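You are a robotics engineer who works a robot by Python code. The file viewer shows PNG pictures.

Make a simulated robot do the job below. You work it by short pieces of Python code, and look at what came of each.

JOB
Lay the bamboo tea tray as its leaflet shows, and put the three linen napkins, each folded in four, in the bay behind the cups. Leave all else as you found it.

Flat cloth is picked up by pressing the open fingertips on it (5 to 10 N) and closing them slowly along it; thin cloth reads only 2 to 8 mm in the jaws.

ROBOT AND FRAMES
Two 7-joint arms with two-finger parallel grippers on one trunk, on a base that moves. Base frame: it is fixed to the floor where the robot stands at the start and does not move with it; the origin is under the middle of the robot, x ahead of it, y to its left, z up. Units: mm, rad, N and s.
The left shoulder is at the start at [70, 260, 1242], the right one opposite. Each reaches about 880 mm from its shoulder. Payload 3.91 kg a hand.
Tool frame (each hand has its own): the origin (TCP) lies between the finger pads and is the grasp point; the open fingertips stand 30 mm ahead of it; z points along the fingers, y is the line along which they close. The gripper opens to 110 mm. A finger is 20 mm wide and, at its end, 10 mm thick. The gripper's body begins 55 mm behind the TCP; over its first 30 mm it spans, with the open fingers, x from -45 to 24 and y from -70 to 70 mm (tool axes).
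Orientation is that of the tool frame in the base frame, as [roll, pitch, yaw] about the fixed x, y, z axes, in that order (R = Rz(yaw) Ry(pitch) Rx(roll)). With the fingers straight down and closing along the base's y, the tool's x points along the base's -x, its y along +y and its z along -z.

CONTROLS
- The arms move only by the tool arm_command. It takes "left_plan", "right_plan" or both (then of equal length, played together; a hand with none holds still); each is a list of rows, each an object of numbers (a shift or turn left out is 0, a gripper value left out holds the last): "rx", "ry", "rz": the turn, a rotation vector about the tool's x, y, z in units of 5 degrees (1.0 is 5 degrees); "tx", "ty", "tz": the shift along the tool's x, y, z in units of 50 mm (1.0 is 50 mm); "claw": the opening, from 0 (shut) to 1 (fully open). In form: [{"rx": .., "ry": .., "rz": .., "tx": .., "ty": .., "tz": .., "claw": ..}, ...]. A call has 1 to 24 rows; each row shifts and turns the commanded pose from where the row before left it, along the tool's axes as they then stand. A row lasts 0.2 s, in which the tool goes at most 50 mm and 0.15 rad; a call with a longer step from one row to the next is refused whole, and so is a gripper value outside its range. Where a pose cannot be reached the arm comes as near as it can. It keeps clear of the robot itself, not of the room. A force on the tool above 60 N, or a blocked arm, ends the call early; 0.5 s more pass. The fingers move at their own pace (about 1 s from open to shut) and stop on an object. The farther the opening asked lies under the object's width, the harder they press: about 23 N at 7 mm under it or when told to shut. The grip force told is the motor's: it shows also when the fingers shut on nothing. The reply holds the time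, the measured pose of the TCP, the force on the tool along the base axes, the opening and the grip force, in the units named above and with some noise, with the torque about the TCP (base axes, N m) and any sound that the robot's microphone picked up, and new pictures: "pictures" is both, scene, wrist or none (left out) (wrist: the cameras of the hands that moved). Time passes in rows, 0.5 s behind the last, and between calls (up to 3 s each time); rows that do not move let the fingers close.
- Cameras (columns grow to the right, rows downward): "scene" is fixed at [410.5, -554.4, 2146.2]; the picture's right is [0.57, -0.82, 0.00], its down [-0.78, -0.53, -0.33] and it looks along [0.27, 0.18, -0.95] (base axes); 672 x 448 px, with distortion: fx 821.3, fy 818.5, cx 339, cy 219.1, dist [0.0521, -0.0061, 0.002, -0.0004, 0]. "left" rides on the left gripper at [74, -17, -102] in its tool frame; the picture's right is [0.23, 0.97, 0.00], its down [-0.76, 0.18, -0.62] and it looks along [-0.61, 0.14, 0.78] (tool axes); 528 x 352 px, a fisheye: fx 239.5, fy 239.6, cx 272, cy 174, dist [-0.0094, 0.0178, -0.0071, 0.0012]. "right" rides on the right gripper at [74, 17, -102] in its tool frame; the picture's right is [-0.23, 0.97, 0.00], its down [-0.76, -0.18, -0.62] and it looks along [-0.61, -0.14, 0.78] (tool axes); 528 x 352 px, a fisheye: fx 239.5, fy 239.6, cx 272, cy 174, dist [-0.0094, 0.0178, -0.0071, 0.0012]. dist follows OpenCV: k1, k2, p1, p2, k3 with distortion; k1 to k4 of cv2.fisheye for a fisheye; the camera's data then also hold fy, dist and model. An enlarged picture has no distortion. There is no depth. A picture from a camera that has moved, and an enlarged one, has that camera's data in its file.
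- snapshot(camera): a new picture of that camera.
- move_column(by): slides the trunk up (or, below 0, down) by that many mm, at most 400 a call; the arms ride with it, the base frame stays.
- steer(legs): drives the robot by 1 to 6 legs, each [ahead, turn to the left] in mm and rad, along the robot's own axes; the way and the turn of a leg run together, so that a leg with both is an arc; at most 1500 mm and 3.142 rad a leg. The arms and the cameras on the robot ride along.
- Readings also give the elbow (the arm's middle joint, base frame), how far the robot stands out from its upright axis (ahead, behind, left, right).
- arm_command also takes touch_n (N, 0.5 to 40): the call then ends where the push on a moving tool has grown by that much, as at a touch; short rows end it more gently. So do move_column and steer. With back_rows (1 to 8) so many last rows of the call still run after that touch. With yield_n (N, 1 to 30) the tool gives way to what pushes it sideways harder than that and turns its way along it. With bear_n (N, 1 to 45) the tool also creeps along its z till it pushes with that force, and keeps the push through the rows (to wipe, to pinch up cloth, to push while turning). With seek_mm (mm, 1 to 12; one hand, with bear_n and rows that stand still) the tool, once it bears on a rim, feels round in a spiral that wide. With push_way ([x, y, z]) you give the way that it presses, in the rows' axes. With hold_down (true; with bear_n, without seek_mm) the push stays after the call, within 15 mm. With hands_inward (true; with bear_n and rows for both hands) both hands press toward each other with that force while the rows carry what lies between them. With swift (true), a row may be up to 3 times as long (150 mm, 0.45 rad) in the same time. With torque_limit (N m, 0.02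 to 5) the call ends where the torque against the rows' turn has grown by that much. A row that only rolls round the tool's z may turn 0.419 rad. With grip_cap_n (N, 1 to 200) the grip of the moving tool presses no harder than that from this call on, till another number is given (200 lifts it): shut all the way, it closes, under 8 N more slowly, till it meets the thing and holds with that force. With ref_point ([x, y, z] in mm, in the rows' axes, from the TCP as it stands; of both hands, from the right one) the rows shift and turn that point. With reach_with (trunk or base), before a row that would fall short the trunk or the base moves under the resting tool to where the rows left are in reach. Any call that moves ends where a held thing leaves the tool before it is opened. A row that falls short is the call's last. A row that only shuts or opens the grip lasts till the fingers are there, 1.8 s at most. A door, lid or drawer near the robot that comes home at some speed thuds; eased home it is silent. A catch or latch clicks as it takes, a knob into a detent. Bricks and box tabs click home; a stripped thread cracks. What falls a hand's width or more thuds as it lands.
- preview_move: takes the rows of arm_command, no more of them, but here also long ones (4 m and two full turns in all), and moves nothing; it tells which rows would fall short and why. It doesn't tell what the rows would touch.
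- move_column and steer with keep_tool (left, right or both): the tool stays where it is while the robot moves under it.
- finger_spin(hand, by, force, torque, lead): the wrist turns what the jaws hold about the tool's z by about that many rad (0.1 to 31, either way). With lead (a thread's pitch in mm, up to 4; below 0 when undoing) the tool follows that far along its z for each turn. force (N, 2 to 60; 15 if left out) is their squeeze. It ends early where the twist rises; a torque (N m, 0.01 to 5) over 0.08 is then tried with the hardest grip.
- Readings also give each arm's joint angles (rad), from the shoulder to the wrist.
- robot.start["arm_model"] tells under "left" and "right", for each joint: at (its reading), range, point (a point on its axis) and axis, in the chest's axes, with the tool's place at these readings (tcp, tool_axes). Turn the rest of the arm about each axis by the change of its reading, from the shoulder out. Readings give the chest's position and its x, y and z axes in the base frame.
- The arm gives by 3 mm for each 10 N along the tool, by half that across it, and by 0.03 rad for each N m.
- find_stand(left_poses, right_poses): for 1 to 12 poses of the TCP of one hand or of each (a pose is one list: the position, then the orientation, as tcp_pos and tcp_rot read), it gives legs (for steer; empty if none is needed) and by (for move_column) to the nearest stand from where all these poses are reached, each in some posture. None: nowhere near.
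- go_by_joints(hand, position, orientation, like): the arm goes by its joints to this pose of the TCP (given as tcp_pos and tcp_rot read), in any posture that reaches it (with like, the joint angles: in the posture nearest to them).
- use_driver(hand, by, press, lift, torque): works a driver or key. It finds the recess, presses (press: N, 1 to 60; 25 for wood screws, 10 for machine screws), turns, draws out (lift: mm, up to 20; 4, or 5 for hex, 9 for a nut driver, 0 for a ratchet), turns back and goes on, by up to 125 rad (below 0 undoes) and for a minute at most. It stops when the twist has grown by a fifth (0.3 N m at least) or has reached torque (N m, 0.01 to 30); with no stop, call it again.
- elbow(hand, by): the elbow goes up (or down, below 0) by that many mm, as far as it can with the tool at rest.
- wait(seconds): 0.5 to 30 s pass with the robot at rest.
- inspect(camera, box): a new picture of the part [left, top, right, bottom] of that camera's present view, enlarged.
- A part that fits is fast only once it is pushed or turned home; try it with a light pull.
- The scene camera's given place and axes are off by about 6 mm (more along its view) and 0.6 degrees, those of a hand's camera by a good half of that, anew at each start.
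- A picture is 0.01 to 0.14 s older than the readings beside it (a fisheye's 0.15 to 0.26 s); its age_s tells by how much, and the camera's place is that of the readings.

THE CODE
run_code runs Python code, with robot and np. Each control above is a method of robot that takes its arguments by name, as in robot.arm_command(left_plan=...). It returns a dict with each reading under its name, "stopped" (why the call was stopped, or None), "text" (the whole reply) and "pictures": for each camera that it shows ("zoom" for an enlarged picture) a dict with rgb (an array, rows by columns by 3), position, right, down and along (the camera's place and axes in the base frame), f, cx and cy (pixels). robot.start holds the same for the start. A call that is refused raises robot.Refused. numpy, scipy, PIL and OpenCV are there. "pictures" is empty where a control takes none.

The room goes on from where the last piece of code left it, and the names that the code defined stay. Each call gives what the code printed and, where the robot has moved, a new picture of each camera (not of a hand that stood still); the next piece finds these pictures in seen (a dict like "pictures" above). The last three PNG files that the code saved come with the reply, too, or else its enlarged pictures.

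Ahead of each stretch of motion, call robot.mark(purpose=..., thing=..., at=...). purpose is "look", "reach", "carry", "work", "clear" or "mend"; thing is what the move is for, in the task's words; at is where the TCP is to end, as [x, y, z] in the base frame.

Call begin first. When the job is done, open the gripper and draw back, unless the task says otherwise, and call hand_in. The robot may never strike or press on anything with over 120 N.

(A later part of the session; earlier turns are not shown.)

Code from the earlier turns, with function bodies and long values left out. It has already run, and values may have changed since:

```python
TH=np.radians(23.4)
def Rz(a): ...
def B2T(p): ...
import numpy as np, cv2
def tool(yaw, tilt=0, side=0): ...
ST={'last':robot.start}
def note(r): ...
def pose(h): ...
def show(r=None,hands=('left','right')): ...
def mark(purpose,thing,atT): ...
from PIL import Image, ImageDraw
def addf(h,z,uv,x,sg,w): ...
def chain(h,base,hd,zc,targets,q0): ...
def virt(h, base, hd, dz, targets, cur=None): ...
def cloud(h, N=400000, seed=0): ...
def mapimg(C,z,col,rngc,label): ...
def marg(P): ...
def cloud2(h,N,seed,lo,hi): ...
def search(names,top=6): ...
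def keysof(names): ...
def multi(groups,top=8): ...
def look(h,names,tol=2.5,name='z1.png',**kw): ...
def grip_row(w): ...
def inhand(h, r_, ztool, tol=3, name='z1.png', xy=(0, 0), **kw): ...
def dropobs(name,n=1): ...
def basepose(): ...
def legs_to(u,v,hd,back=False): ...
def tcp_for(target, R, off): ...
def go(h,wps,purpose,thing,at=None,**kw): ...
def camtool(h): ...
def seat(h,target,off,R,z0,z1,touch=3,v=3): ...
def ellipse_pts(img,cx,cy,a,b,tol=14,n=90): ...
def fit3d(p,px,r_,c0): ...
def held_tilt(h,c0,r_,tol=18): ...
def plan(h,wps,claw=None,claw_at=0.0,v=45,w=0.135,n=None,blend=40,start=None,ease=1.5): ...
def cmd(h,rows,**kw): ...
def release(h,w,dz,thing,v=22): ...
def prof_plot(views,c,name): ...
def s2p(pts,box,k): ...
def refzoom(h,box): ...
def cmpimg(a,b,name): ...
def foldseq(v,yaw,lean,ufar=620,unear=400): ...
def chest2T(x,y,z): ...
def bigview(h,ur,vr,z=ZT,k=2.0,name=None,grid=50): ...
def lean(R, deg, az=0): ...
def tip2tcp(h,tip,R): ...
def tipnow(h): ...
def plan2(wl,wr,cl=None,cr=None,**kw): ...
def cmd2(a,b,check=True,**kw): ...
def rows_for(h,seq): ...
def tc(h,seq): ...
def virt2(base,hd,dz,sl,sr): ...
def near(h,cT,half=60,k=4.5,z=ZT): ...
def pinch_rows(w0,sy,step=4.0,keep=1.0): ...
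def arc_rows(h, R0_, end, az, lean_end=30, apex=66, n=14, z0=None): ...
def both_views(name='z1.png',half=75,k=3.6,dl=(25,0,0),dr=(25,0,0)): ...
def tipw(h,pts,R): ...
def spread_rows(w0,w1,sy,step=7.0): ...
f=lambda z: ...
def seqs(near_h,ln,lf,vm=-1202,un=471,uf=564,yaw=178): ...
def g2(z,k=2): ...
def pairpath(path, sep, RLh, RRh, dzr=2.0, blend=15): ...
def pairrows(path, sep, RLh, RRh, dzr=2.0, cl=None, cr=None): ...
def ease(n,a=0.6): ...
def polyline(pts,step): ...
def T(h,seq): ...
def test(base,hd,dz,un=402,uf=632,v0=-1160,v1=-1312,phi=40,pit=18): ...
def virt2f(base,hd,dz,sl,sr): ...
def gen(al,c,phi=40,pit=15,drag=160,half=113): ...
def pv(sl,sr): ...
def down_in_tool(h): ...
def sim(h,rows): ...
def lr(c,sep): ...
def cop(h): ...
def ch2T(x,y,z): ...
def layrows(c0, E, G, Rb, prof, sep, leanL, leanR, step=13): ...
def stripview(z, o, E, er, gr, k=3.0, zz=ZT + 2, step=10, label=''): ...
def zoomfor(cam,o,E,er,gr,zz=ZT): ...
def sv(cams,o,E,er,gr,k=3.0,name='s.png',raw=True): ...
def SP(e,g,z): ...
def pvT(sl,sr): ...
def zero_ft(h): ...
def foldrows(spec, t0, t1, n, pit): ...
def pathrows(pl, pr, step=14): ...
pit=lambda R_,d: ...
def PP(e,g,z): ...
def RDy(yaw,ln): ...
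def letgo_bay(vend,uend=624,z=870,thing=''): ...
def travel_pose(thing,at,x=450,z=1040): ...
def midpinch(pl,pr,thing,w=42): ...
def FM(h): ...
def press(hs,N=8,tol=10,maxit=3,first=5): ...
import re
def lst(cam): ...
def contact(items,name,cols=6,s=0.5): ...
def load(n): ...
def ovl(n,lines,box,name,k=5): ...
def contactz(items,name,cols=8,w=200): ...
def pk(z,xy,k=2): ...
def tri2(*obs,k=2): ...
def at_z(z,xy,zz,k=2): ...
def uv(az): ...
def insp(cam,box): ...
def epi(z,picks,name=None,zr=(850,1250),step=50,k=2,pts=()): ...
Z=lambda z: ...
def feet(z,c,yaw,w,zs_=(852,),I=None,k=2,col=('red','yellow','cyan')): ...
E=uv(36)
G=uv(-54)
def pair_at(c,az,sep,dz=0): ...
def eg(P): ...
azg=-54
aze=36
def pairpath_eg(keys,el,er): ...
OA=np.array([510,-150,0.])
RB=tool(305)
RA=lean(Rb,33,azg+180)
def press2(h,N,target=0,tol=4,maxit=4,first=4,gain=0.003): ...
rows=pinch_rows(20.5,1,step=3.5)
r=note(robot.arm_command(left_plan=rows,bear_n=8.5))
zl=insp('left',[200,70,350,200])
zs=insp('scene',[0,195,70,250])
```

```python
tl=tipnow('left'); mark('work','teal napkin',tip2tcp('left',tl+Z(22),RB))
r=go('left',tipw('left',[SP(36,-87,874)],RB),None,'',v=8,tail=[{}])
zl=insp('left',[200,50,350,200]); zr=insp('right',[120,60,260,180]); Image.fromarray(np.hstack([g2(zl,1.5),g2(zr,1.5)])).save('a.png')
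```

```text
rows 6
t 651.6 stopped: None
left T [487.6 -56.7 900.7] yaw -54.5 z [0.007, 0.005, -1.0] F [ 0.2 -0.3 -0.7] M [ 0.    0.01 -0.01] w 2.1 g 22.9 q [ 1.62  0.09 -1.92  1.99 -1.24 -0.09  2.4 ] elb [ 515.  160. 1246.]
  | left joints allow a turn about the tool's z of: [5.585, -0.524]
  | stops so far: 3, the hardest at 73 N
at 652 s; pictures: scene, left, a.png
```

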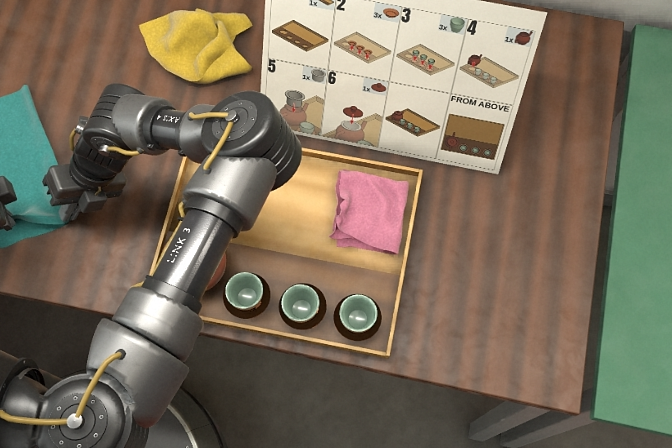

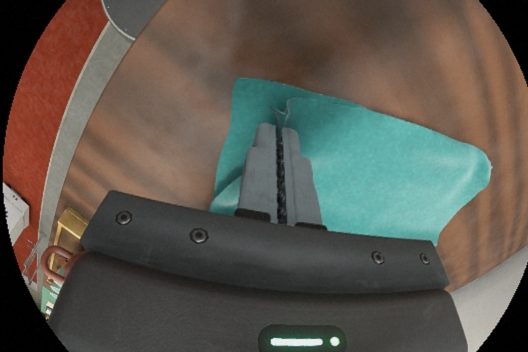

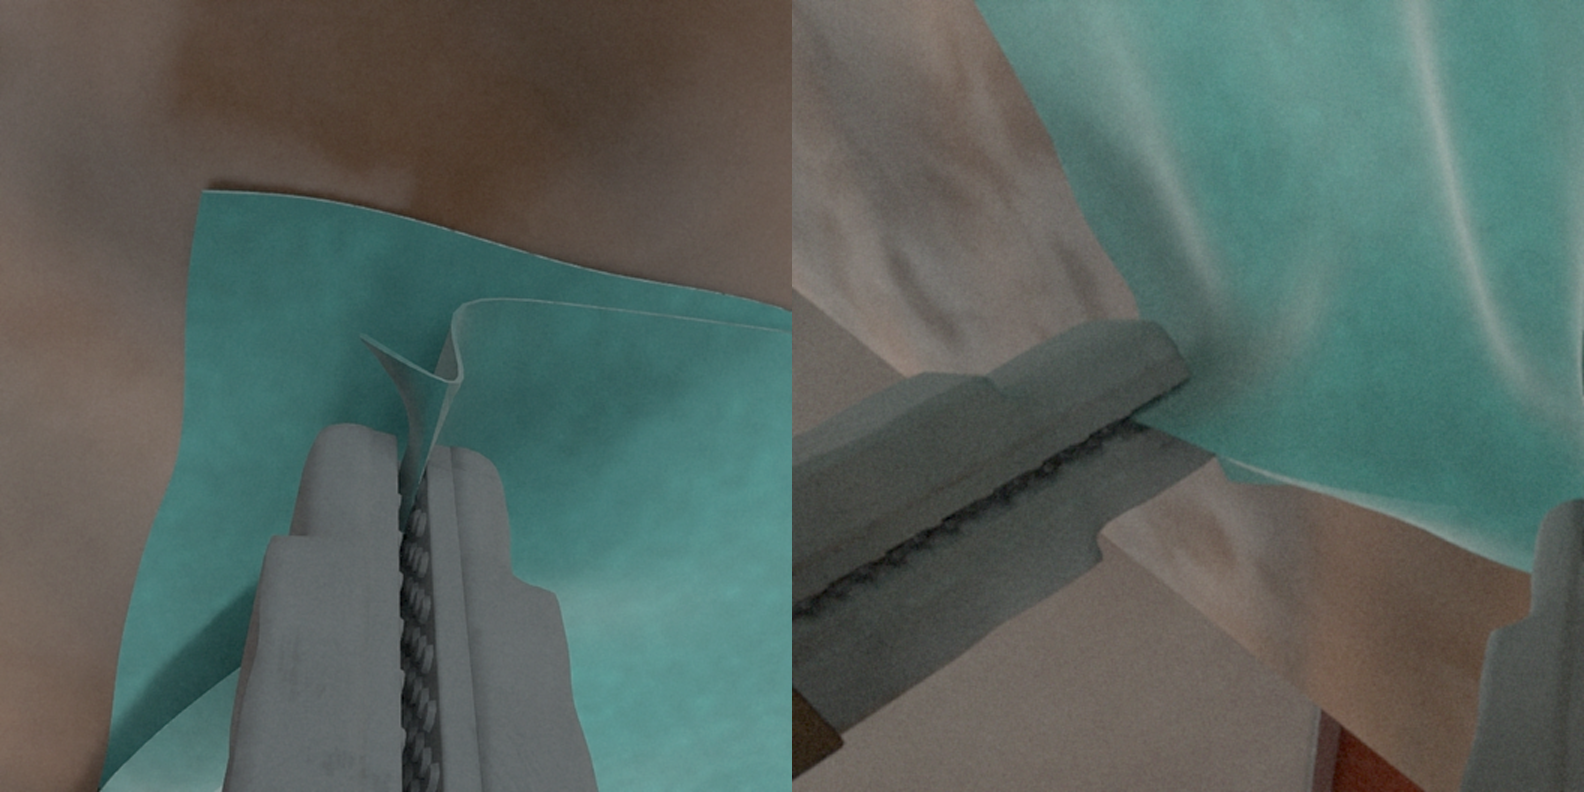

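```python
def lowtip(e,g,z,R,w):
    # tip centre such that the lower finger's inner tip edge is at (e,g,z)
    return SP(e,g,z)+B2T(R[:,1])*w/2
for th in (45,55):
  for ex in (0,10):
    RT=lean(lean(tool(306),th,aze),ex,azg)
    RAl=lean(RA,10,aze)
    sl=[(SP(-10,-90,858),RB),(lowtip(-20,-70,864,RT,40),RT),(lowtip(20,-70,862,RT,40),RT),(lowtip(20,-95,862,RT,40),RT),(SP(60,-100,930),lean(tool(306),25,aze)),(SP(139,-100,975),lean(tool(306),0,aze)),(SP(250,-100,868),lean(tool(306),-20,aze))]
    sr=[(SP(10,0,864),RA),(SP(20,-20,922),RAl),(SP(20,-20,922),RAl),(SP(20,-20,922),RAl),(SP(55,0,935),RAl),(SP(139,0,980),RA),(SP(255,0,872),lean(RA,-15,aze))]
    print(th,ex,pvT(sl,sr))
```

```text
45 0 l:1, 2, 3, 4, 5, 6, 7 the arm would meet the robot's bod 1382.0 | r:1, 2, 3, 4, 5, 6, 7 joint 3, 4 at its end (1 is at the 1340.0
45 10 l:1, 2, 3, 4, 5, 6, 7 joint 3, 4 at its end (1 is at the 302.0 | r:1, 2, 3, 4, 5, 6, 7 joint 2 at its end (1 is at the sh 1041.0
55 0 l:1, 2, 3, 4, 5, 6, 7 the arm is stretched 378.0 | r:1, 2, 3, 4, 5, 6, 7 joint 2 at its end (1 is at the sh 981.0
55 10 l:1, 2, 3, 4, 5, 6, 7 joint 3, 4 at its end (1 is at the 1179.0 | r:1, 2, 3, 4, 5, 6, 7 the arm would meet the other arm 1168.0
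at 652 s; pictures: scene
```

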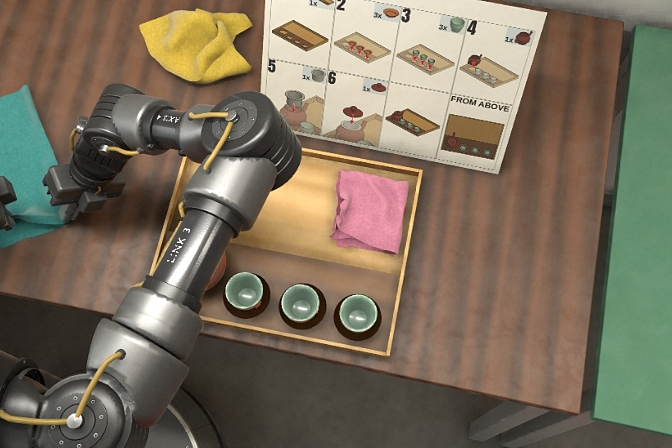

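```python
print(T('left',sl)[0][0],T('right',sr)[0][0],basepose(),ST['last']['chest position'],ST['last']['chest axes'])
def pv2(sl,sr):
    t=robot.preview_move(left_plan=rows_for('left',sl),right_plan=rows_for('right',sr))['text']
    return 'OK' if 'every row' in t else t[:700]
print(pv2(sl,sr))
```

```text
[ 435.56 -102.07  838.71] [ 495.44 -163.94  857.56] (array([-634.54, -838.2 , -673.49]), np.float64(5.33849880175744)) [141.8, -96.3, 1236.7] [[0.8768, 0.4808, -0.0002], [-0.4808, 0.8768, 0.0], [0.0001, 0.0001, 1.0]]
Traceback (most recent call last):
  File "code266", line 5, in <module>
    print(pv2(sl,sr))
          ~~~^^^^^^^
  File "code266", line 3, in pv2
    t=robot.preview_move(left_plan=rows_for('left',sl),right_plan=rows_for('right',sr))['text']
      ~~~~~~~~~~~~~~~~~~^^^^^^^^^^^^^^^^^^^^^^^^^^^^^^^^^^^^^^^^^^^^^^^^^^^^^^^^^^^^^^^
Refused: 30.832708556430653 is not a number from -30 to 30
at 652 s; pictures: none, as the robot has not moved
```

```python
RT=Rz(TH); print(basepose(),eg(tipnow('left')))
import dis
used=set()
def names(co):
    for ins in dis.get_instructions(co):
        if ins.opname=='LOAD_GLOBAL': used.add(ins.argval)
    for c_ in co.co_consts:
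        if hasattr(c_,'co_code'): names(c_)
for n in 'T2B B2T tool lean pose show note mark plan cmd go plan2 cmd2 prev tip2tcp tipnow tipw rows_for pinch_rows press press2 cop zero_ft FM pathrows layrows polyline ease basepose legs_to ch2T virt2f T tc pvT SP eg corr proj rays tri snap zoomfor stripview sv topview g2 epi at_z letgo_bay travel_pose RDy sim dense sample rows_from yawof camR'.split(): names(globals()[n].__code__)
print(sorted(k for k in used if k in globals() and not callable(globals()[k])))
for th in (45,55):
  for ex in (0,10):
    Rt=lean(lean(tool(306),th,aze),ex,azg)
    RAl=lean(RA,10,aze)
    sl=[(SP(-10,-90,858),RB),(lowtip(-20,-70,864,Rt,40),Rt),(lowtip(20,-70,862,Rt,40),Rt),(lowtip(20,-95,862,Rt,40),Rt),(SP(60,-100,930),lean(tool(306),25,aze)),(SP(139,-100,975),lean(tool(306),0,aze)),(SP(250,-100,868),lean(tool(306),-20,aze))]
    sr=[(SP(10,0,864),RA),(SP(20,-20,922),RAl),(SP(20,-20,922),RAl),(SP(20,-20,922),RAl),(SP(55,0,935),RAl),(SP(139,0,980),RA),(SP(255,0,872),lean(RA,-15,aze))]
    print(th,ex,pv2(sl,sr))
```

```text
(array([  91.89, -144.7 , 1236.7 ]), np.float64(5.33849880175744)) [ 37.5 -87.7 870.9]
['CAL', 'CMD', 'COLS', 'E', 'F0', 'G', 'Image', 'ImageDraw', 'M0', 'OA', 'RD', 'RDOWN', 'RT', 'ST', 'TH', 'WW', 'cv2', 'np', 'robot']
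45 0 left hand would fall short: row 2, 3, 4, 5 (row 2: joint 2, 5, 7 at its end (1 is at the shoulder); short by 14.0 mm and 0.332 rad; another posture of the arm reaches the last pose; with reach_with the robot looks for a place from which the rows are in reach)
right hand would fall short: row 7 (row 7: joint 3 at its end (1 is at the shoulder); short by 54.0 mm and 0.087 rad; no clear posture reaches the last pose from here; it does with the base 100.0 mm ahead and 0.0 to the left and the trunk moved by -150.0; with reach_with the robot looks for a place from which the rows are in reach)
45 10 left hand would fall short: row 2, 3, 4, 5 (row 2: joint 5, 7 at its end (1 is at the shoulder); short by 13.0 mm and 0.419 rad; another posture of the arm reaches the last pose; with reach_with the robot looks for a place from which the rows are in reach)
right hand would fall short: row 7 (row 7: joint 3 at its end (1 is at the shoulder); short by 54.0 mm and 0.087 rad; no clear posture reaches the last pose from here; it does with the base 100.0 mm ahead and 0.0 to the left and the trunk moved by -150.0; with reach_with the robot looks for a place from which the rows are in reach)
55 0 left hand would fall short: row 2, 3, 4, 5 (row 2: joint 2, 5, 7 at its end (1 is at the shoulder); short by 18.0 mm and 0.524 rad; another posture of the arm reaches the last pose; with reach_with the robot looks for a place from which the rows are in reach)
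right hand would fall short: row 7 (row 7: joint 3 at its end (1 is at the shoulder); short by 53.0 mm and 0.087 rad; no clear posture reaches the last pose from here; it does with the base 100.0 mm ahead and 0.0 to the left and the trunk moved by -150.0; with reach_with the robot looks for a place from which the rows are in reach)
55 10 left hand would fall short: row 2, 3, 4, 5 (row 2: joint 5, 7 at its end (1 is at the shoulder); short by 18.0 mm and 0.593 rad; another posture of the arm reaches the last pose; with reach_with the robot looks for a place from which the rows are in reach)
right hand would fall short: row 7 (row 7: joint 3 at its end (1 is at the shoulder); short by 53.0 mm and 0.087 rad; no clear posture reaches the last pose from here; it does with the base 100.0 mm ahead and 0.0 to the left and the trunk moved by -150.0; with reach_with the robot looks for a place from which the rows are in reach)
at 652 s; pictures: scene
```

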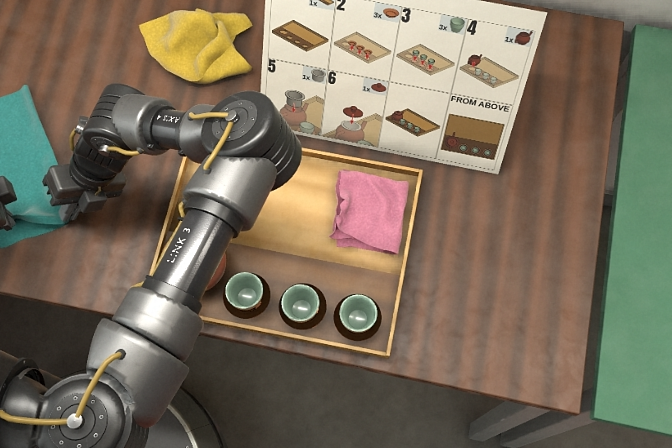

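```python
def short(t):
    if t=='OK': return t
    return ' | '.join(m[0][0]+':'+m[1]+' '+m[2][:30]+' '+m[3]+'/'+m[4] for m in re.findall(r'(left|right) hand would fall short: row ([\d, ]+) \(row \d+: ([^;]*); short by ([\d.]+) mm and ([\d.]+)',t)) or t[:150]
r=note(robot.wait(seconds=0.5)); show(r); print(eg(tipnow('left')),eg(tipnow('right')))
for al in (25,10,-9,-30):
  for th in (35,45,55):
    Rt=lean(tool(270+al),th,al)
    sl=[(SP(-10,-100,875),tool(290)),(SP(-15,-110,885),Rt),(SP(15,-95,875),Rt)]
    sr=[(SP(10,0,864),RA),(SP(25,-15,935),RA),(SP(25,-15,935),RA)]
    print(al,th,short(pv2(sl,sr)))
for pt in (0,-8):
  for e_ in (230,258):
    sl=[(SP(139,-100,975),tool(290)),(SP(e_,-100,868),tool(290))]; sr=[(SP(139,0,980),RA),(SP(e_,0,872),lean(RA,pt,aze))]
    print('end',pt,e_,short(pv2(sl,sr)))
```

```text
t 652.1 stopped: None
left T [487.7 -56.7 900.7] yaw -54.5 z [0.007, 0.005, -1.0] F [ 0.2 -0.2 -0.7] M [ 0.01  0.02 -0.02] w 2.1 g 22.9 q [ 1.62  0.09 -1.92  1.99 -1.24 -0.09  2.4 ] elb [ 515.  160. 1246.]
right T [ 527.4 -157.6  887.4] yaw -143.8 z [-0.318, 0.444, -0.838] F [ 0.8 -0.4  0.7] M [-0.02  0.06  0.01] w 2.1 g 23.3 q [ 1.55  0.4  -2.01  1.81 -0.7   0.26 -0.69] elb [ 554. -484. 1217.]
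  | stops so far: 3, the hardest at 73 N
[ 37.6 -87.6 870.9] [ 10.2  -0.6 863.3]
25 35 l:2, 3 joint 2, 5, 7 at its end (1 is 8.0/0.175
25 45 l:2, 3 joint 2, 5, 7 at its end (1 is 14.0/0.332
25 55 l:2, 3 joint 2, 5, 7 at its end (1 is 18.0/0.524
10 35 l:2, 3 joint 2, 5 at its end (1 is at 8.0/0.157
10 45 l:2, 3 joint 2, 5 at its end (1 is at 13.0/0.332
10 55 l:2, 3 joint 2, 5 at its end (1 is at 18.0/0.506
-9 35 l:2, 3 joint 2, 5 at its end (1 is at 7.0/0.14
-9 45 l:2, 3 joint 2, 5 at its end (1 is at 12.0/0.349
-9 55 l:2, 3 joint 2, 5 at its end (1 is at 18.0/0.524
-30 35 l:2 joint 2, 4 at its end (1 is at 4.0/0.07
-30 45 l:2, 3 joint 2, 4, 5 at its end (1 is 11.0/0.297
-30 55 l:2, 3 joint 2, 4, 5 at its end (1 is 16.0/0.541
end 0 230 OK
end 0 258 r:2 joint 3 at its end (1 is at th 12.0/0.0
end -8 230 r:2 joint 3 at its end (1 is at th 13.0/0.017
end -8 258 r:2 joint 3 at its end (1 is at th 38.0/0.035
at 652 s; pictures: scene
```

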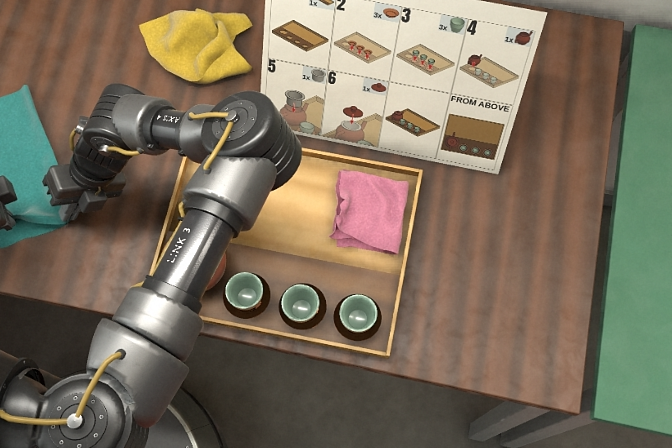

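```python
mark('mend','teal napkin',SP(24,-112,882))
rows=plan('left',tipw('left',[SP(36,-82,864),SP(35,-77,855)],RB),v=8)
r=cmd('left',rows)
rows=[dict(ty=-5/50,claw=12/110),dict(ty=-5/50,claw=22/110),dict(ty=-2/50,claw=32/110,tz=-4/50),dict(tz=-10/50),{}]
r=note(robot.arm_command(left_plan=rows)); print(eg(tipnow('left')))
zz=sv(['left'],OA,E,(-20,80),(-140,-50),k=8,raw=False)
```

```text
[ 23.  -77.5 868.7]
at 654 s; pictures: scene, left, s.png
```

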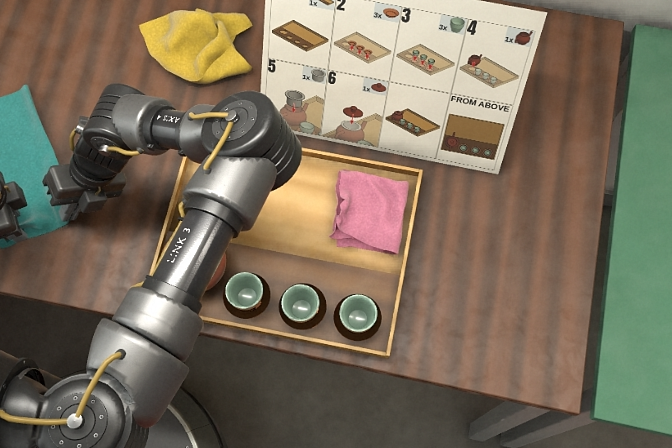

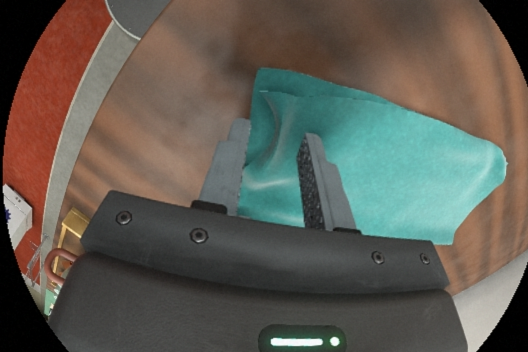

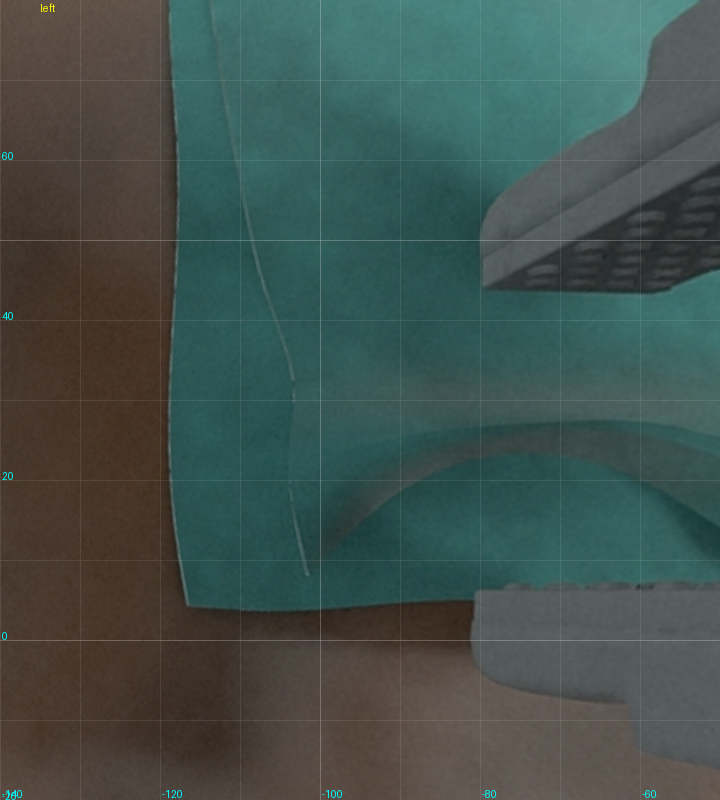

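```python
wl=tipw('left',[SP(28,-106,871),SP(28,-108,857)],RB)
r=go('left',wl,'reach','teal napkin',v=14,blend=8,claw=30); zero_ft('left')
mark('work','teal napkin',wl[-1][0]); r=press2('left',8,target=0,tol=6); print(eg(tipnow('left')))
rows=[dict(ty=1.0/50,claw=float(x/110)) for x in (27,24,21,18)]
r=note(robot.arm_command(left_plan=rows+[{}],bear_n=8)); show(r,['left']); print(cop('left'))
zl=insp('left',[200,70,350,200]); Image.fromarray(g2(zl,1.5)).save('a.png')
```

```text
rows 5
t 655.9 stopped: None
left T [468.  -45.8 886.5] yaw -55.3 z [-0.001, 0.004, -1.0] F [ 0.3 -0.1 -0.6] M [ 0.01  0.03 -0.01] w 29.0 g 0.0 q [ 1.64  0.09 -2.    2.05 -1.17 -0.13  2.44] elb [ 514.  161. 1248.]
  | left joints allow a turn about the tool's z of: [5.585, -0.524]
  | stops so far: 3, the hardest at 73 N
-3.1 9.0 | 
[  27.7 -108.   852.2]
t 658.2 stopped: None
left T [470.5 -44.3 882. ] yaw -55.4 z [0.005, -0.0, -1.0] F [-1.3 -0.7  7.7] M [-0.05  0.03 -0.02] w 17.8 g 0.8 q [ 1.62  0.1  -2.    2.04 -1.16 -0.15  2.42] elb [ 514.  165. 1244.]
  | left joints allow a turn about the tool's z of: [5.411, -0.524]
  | stops so far: 3, the hardest at 73 N
(1.0, 8.3)
at 658 s; pictures: scene, left, a.png
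```

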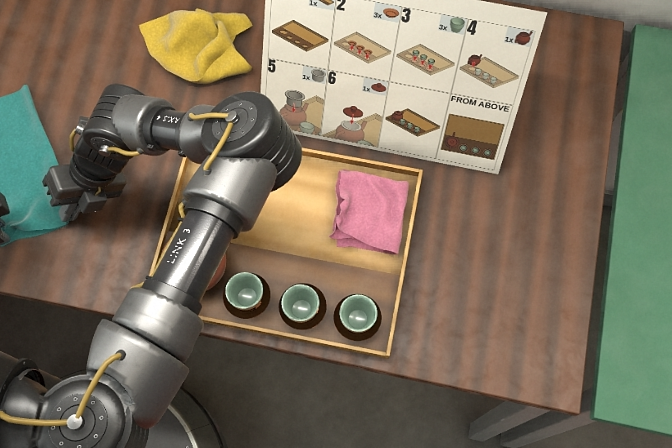

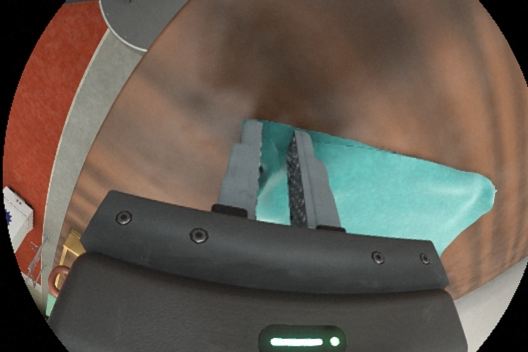

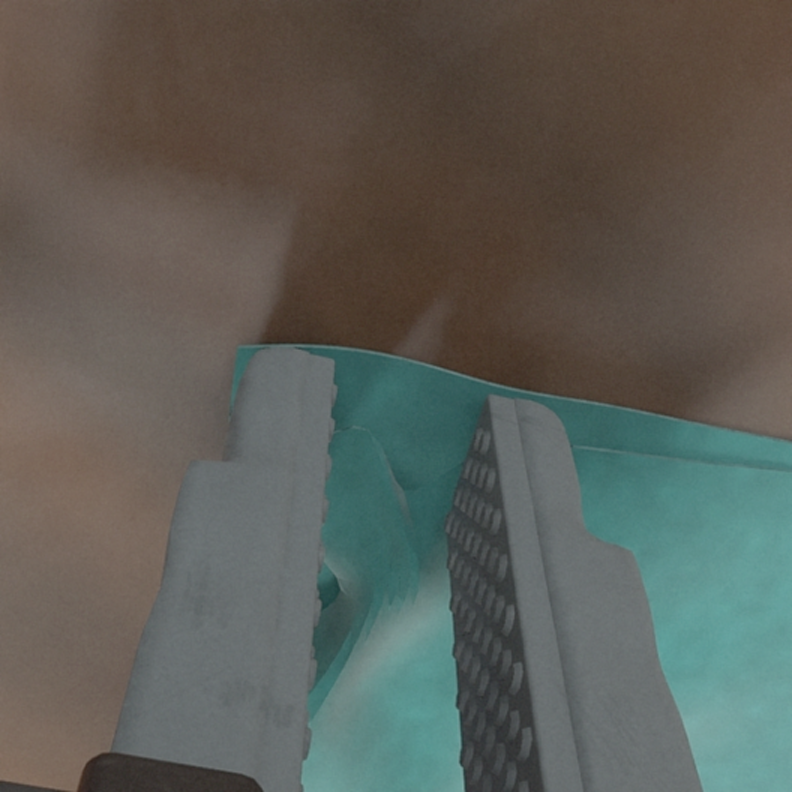

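```python
mark('mend','teal napkin',SP(28,-108,882))
rows=[dict(ty=-1.0/50,claw=float(x/110)) for x in (22,25.5,29,32)]+[dict(ry=-0.35),dict(ry=-0.35),{},{}]
r=note(robot.arm_command(left_plan=rows,bear_n=8,ref_point=[0,0,30])); r=press2('left',8,target=0,tol=6,first=0); print(eg(tipnow('left')),B2T(pose('left')[1][:,2])@G)
z0=insp('left',[200,70,350,200])
mark('work','teal napkin',SP(32,-108,882))
rows=[dict(ty=0.5/50,claw=float(x/110)) for x in (29,26,23,20)]
r=note(robot.arm_command(left_plan=rows+[{}],bear_n=8)); show(r,['left']); print(cop('left'))
zl=insp('left',[200,70,350,200]); Image.fromarray(np.hstack([g2(z0,1.5),g2(zl,1.5)])).save('a.png')
```

```text
-2.0 8.7 | 
[  28.8 -108.1  852.1] 0.05909800635730816
t 662.0 stopped: None
left T [468.4 -43.3 882. ] yaw -55.3 z [0.042, -0.051, -0.998] F [ 0.5 -0.6  7.7] M [ 0.06  0.04 -0.01] w 19.2 g 0.6 q [ 1.61  0.13 -2.    2.09 -1.14 -0.22  2.42] elb [ 512.  178. 1240.]
  | left joints allow a turn about the tool's z of: [5.411, -0.524]
  | stops so far: 3, the hardest at 73 N
(2.5, 8.2)
at 662 s; pictures: scene, left, a.png
```

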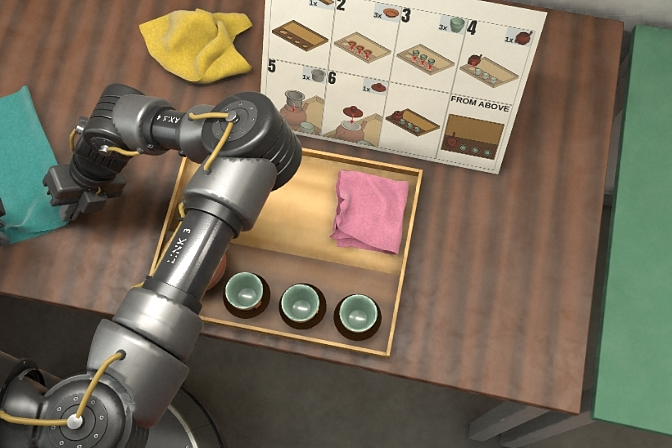

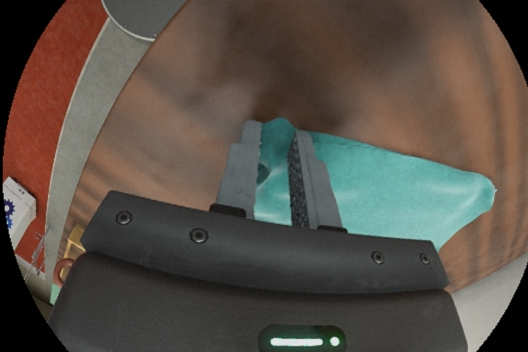

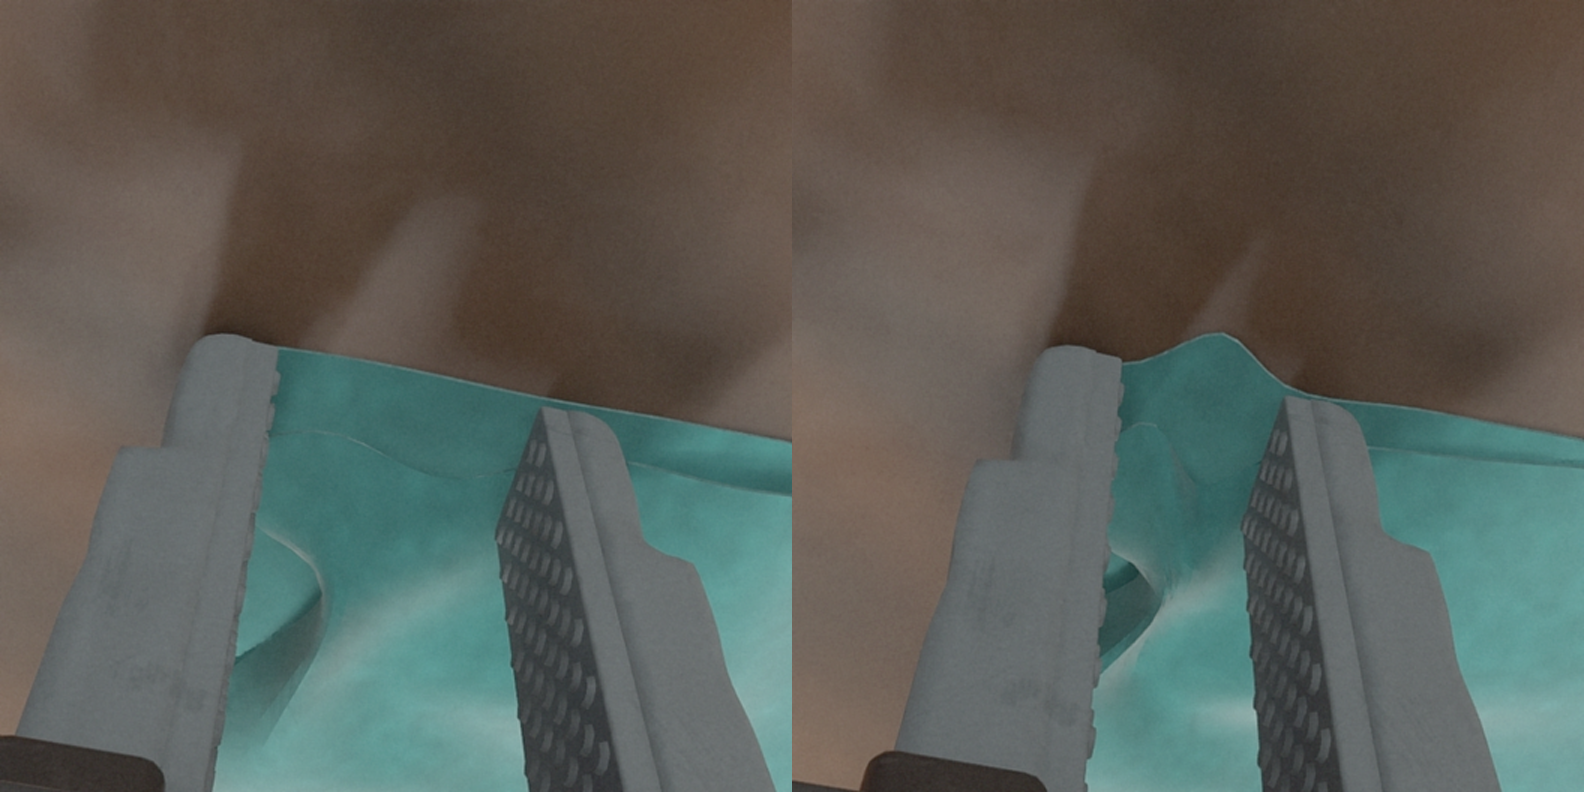

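```python
rows=pinch_rows(19.5,1,step=3.3,keep=0.5)
r=note(robot.arm_command(left_plan=rows,bear_n=8)); show(r,['left']); print(eg(tipnow('left')),eg(tipnow('right')))
zl=insp('left',[200,70,350,200]); zs=insp('scene',[0,190,75,255]); Image.fromarray(g2(zl,1.5)).save('a.png'); Image.fromarray(g2(zs,1.3)).save('b.png')
```

```text
t 665.0 stopped: None
left T [471.7 -41.3 882. ] yaw -55.5 z [0.037, -0.048, -0.998] F [-1.3 -1.2  7.4] M [0.02 0.06 0.  ] w 1.5 g 23.2 q [ 1.61  0.14 -2.    2.08 -1.14 -0.21  2.4 ] elb [ 512.  181. 1240.]
  | left joints allow a turn about the tool's z of: [5.411, -0.524]
  | stops so far: 3, the hardest at 73 N
[  33.5 -107.7  852.2] [  9.6  -0.9 863.5]
at 665 s; pictures: scene, left, a.png, b.png
```

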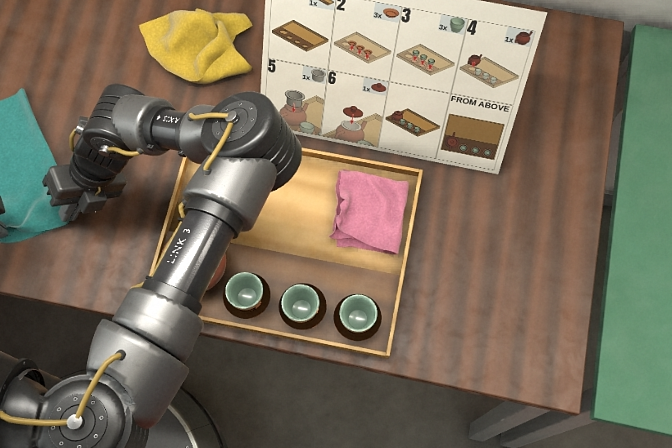

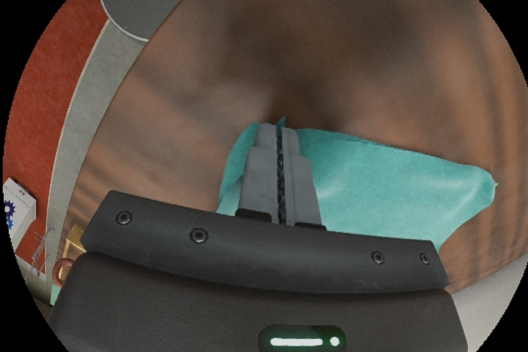

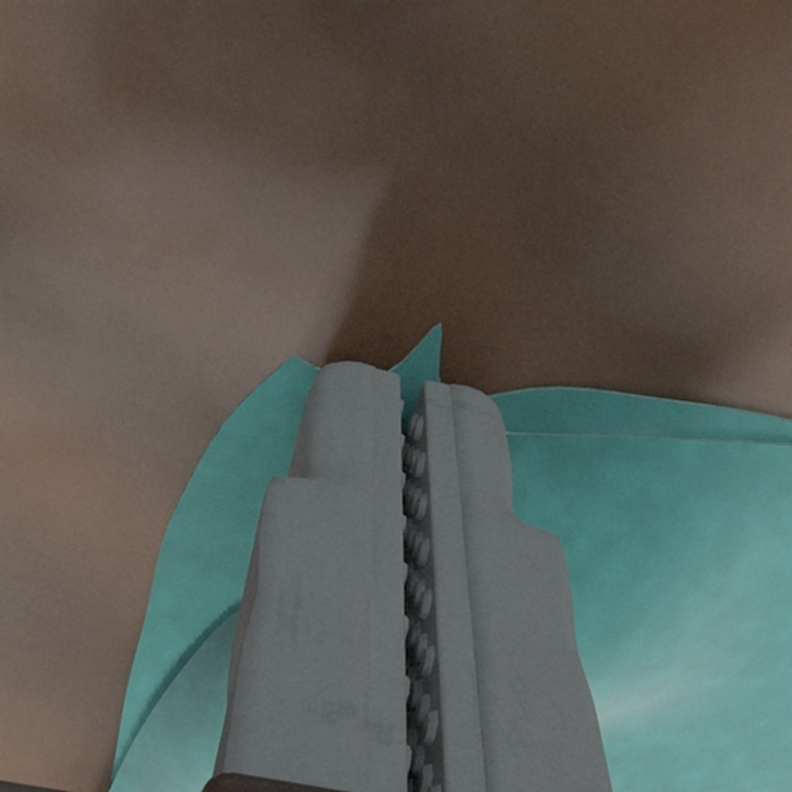

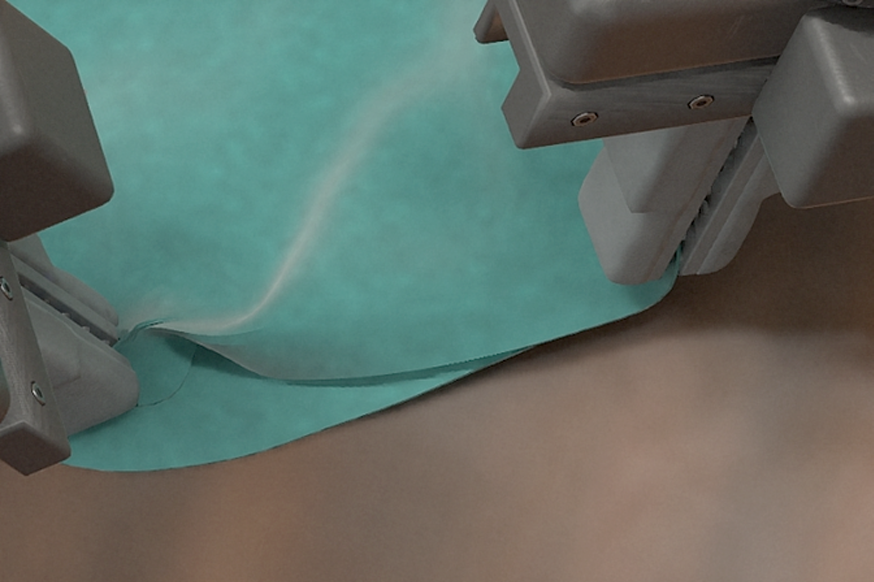

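```python
tl=tipnow('left'); tr=tipnow('right'); RL0=lean(tool(305),6,azg)
pl=[(tl,pose('left')[1]),(SP(45,-108,882),RL0),(SP(85,-108,915),lean(RL0,-4,aze)),(SP(137,-108,941),lean(RL0,-8,aze))]
pr=[(tr,pose('right')[1]),(SP(25,0,894),RA),(SP(72,0,932),RA),(SP(137,0,962),RA)]
a,b=pathrows(pl,pr,step=13); print(len(a))
mark('work','teal napkin',tip2tcp('right',SP(232,2,868),RA)); r=cmd2(a+[{}],b+[{}]); print(eg(tipnow('left')),eg(tipnow('right')))
zl=insp('left',[150,0,450,200]); zs=insp('scene',[0,70,140,240]); Image.fromarray(g2(zl,1.6)).save('a.png'); Image.fromarray(g2(zs,1.5)).save('b.png')
```

```text
13
t 668.2 stopped: None
left T [557.7  24.6 966.9] yaw -54.8 z [-0.052, -0.169, -0.984] F [ 0.2  0.  -1. ] M [-0.02  0.01 -0.02] w 1.5 g 23.4 q [ 1.77  0.41 -1.91  1.89 -1.11  0.18  2.02] elb [ 478.  277. 1297.]
right T [631.4 -83.3 985.7] yaw -144.4 z [-0.323, 0.437, -0.839] F [0.6 0.2 0.7] M [-0.07  0.03  0.02] w 2.1 g 23.1 q [ 1.72  0.15 -1.96  1.34 -0.82  0.65 -0.72] elb [ 563. -391. 1280.]
  | left joints allow a turn about the tool's z of: [5.061, -1.047]
  | right joints allow a turn about the tool's z of: [4.014, -2.618]
  | stops so far: 3, the hardest at 73 N
[ 137.6 -109.1  937.5] [137.8   0.5 961.5]
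at 668 s; pictures: scene, right, left, a.png, b.png
```

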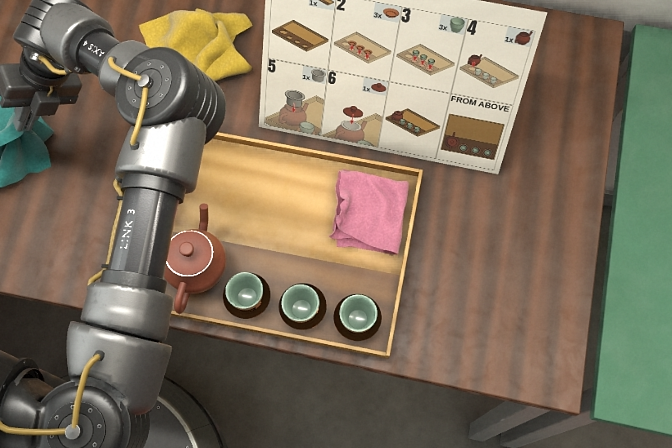

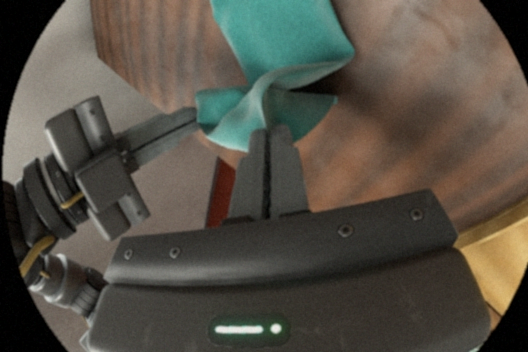

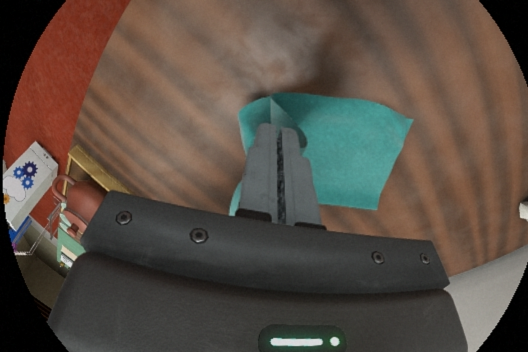

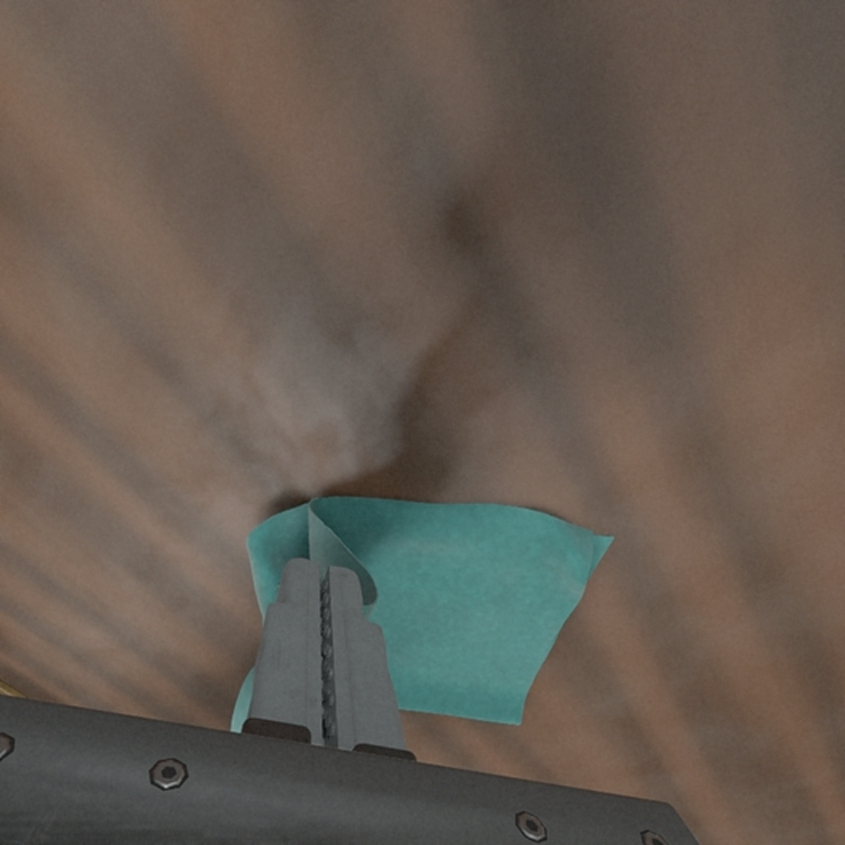

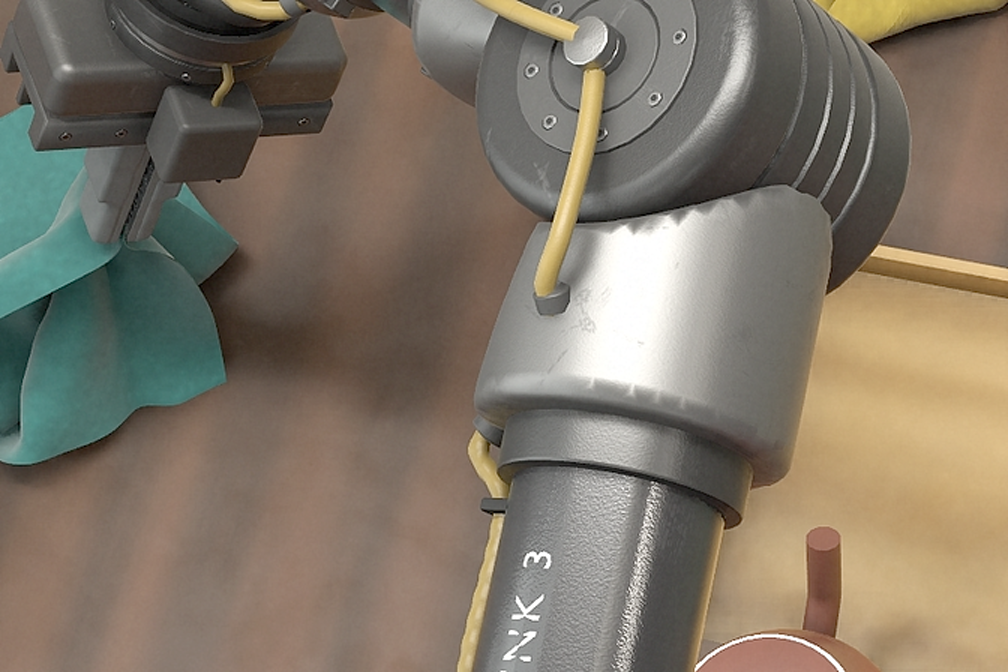

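```python
zr=insp('right',[180,10,370,170]); zs=insp('scene',[0,90,80,200]); Image.fromarray(g2(zr,2)).save('a.png'); Image.fromarray(g2(zs,2)).save('b.png')
```

```text
at 668 s; pictures: a.png, b.png
```

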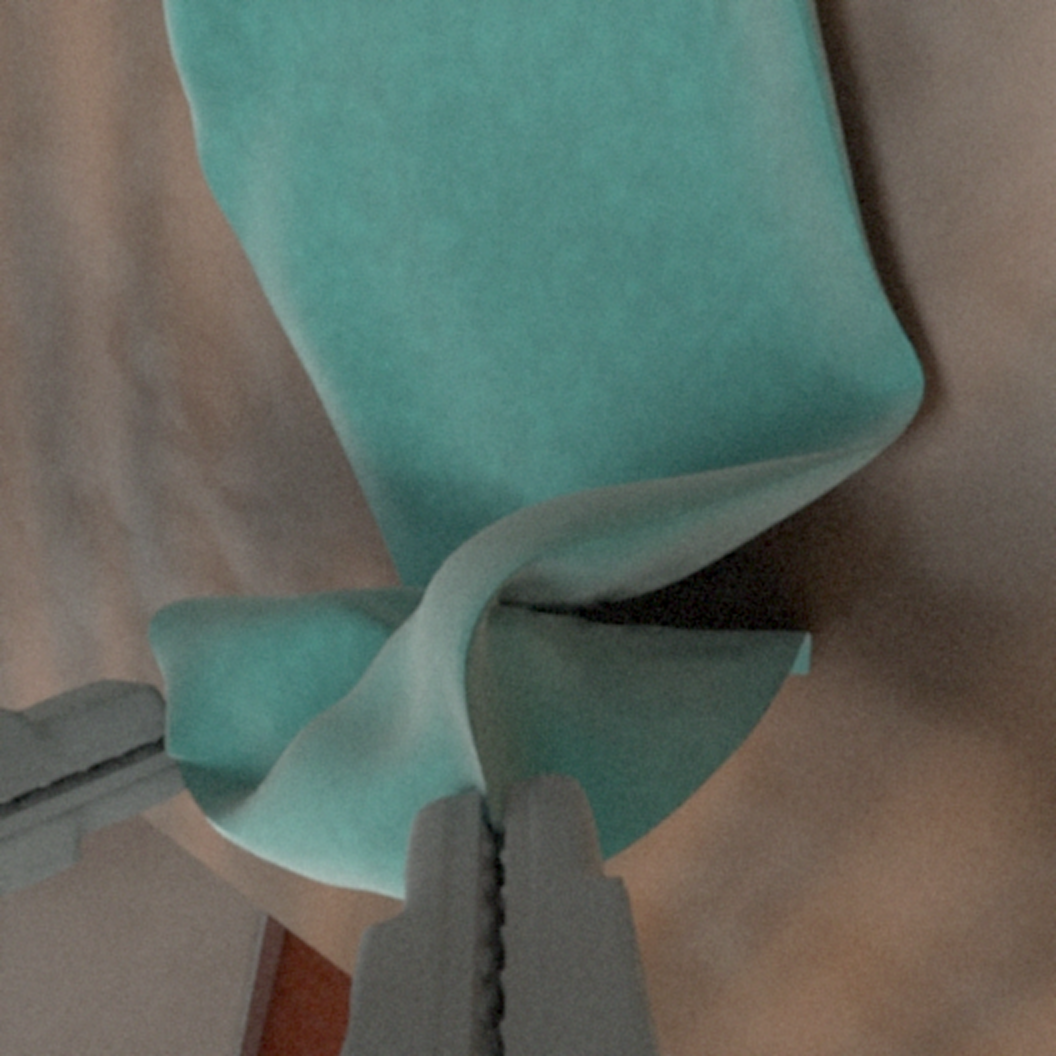

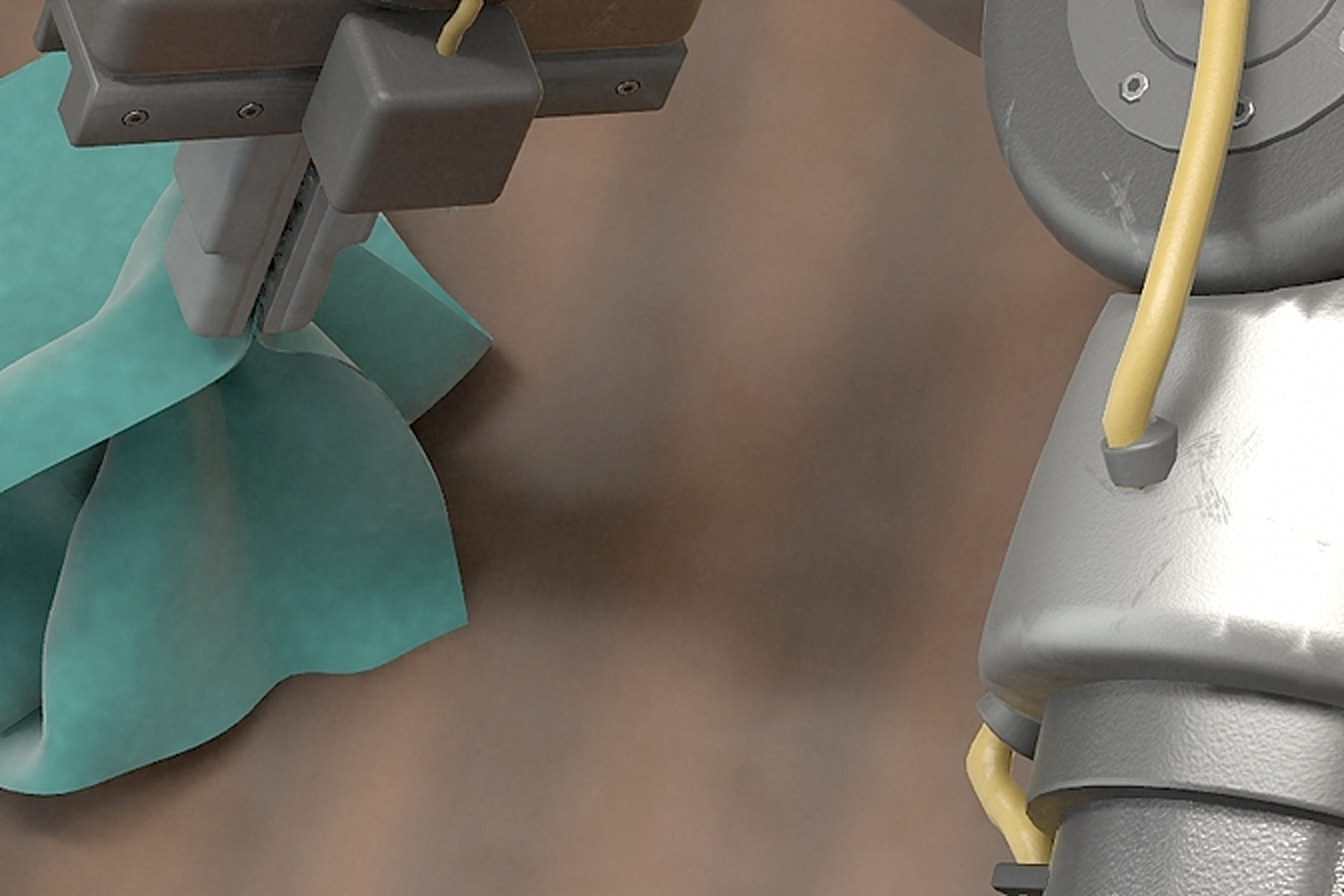

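```python
tl=tipnow('left'); tr=tipnow('right')
pl=[(tl,pose('left')[1]),(SP(185,-108,903),lean(RL0,-14,aze)),(SP(226,-107,866),lean(RL0,-20,aze))]
pr=[(tr,pose('right')[1]),(SP(188,-2,917),RA),(SP(234,-3,870),RA)]
a,b=pathrows(pl,pr,step=12); print(len(a),robot.preview_move(left_plan=a,right_plan=b)['text'][:400])
```

```text
12 every row is in reach
at 668 s; pictures: scene
```

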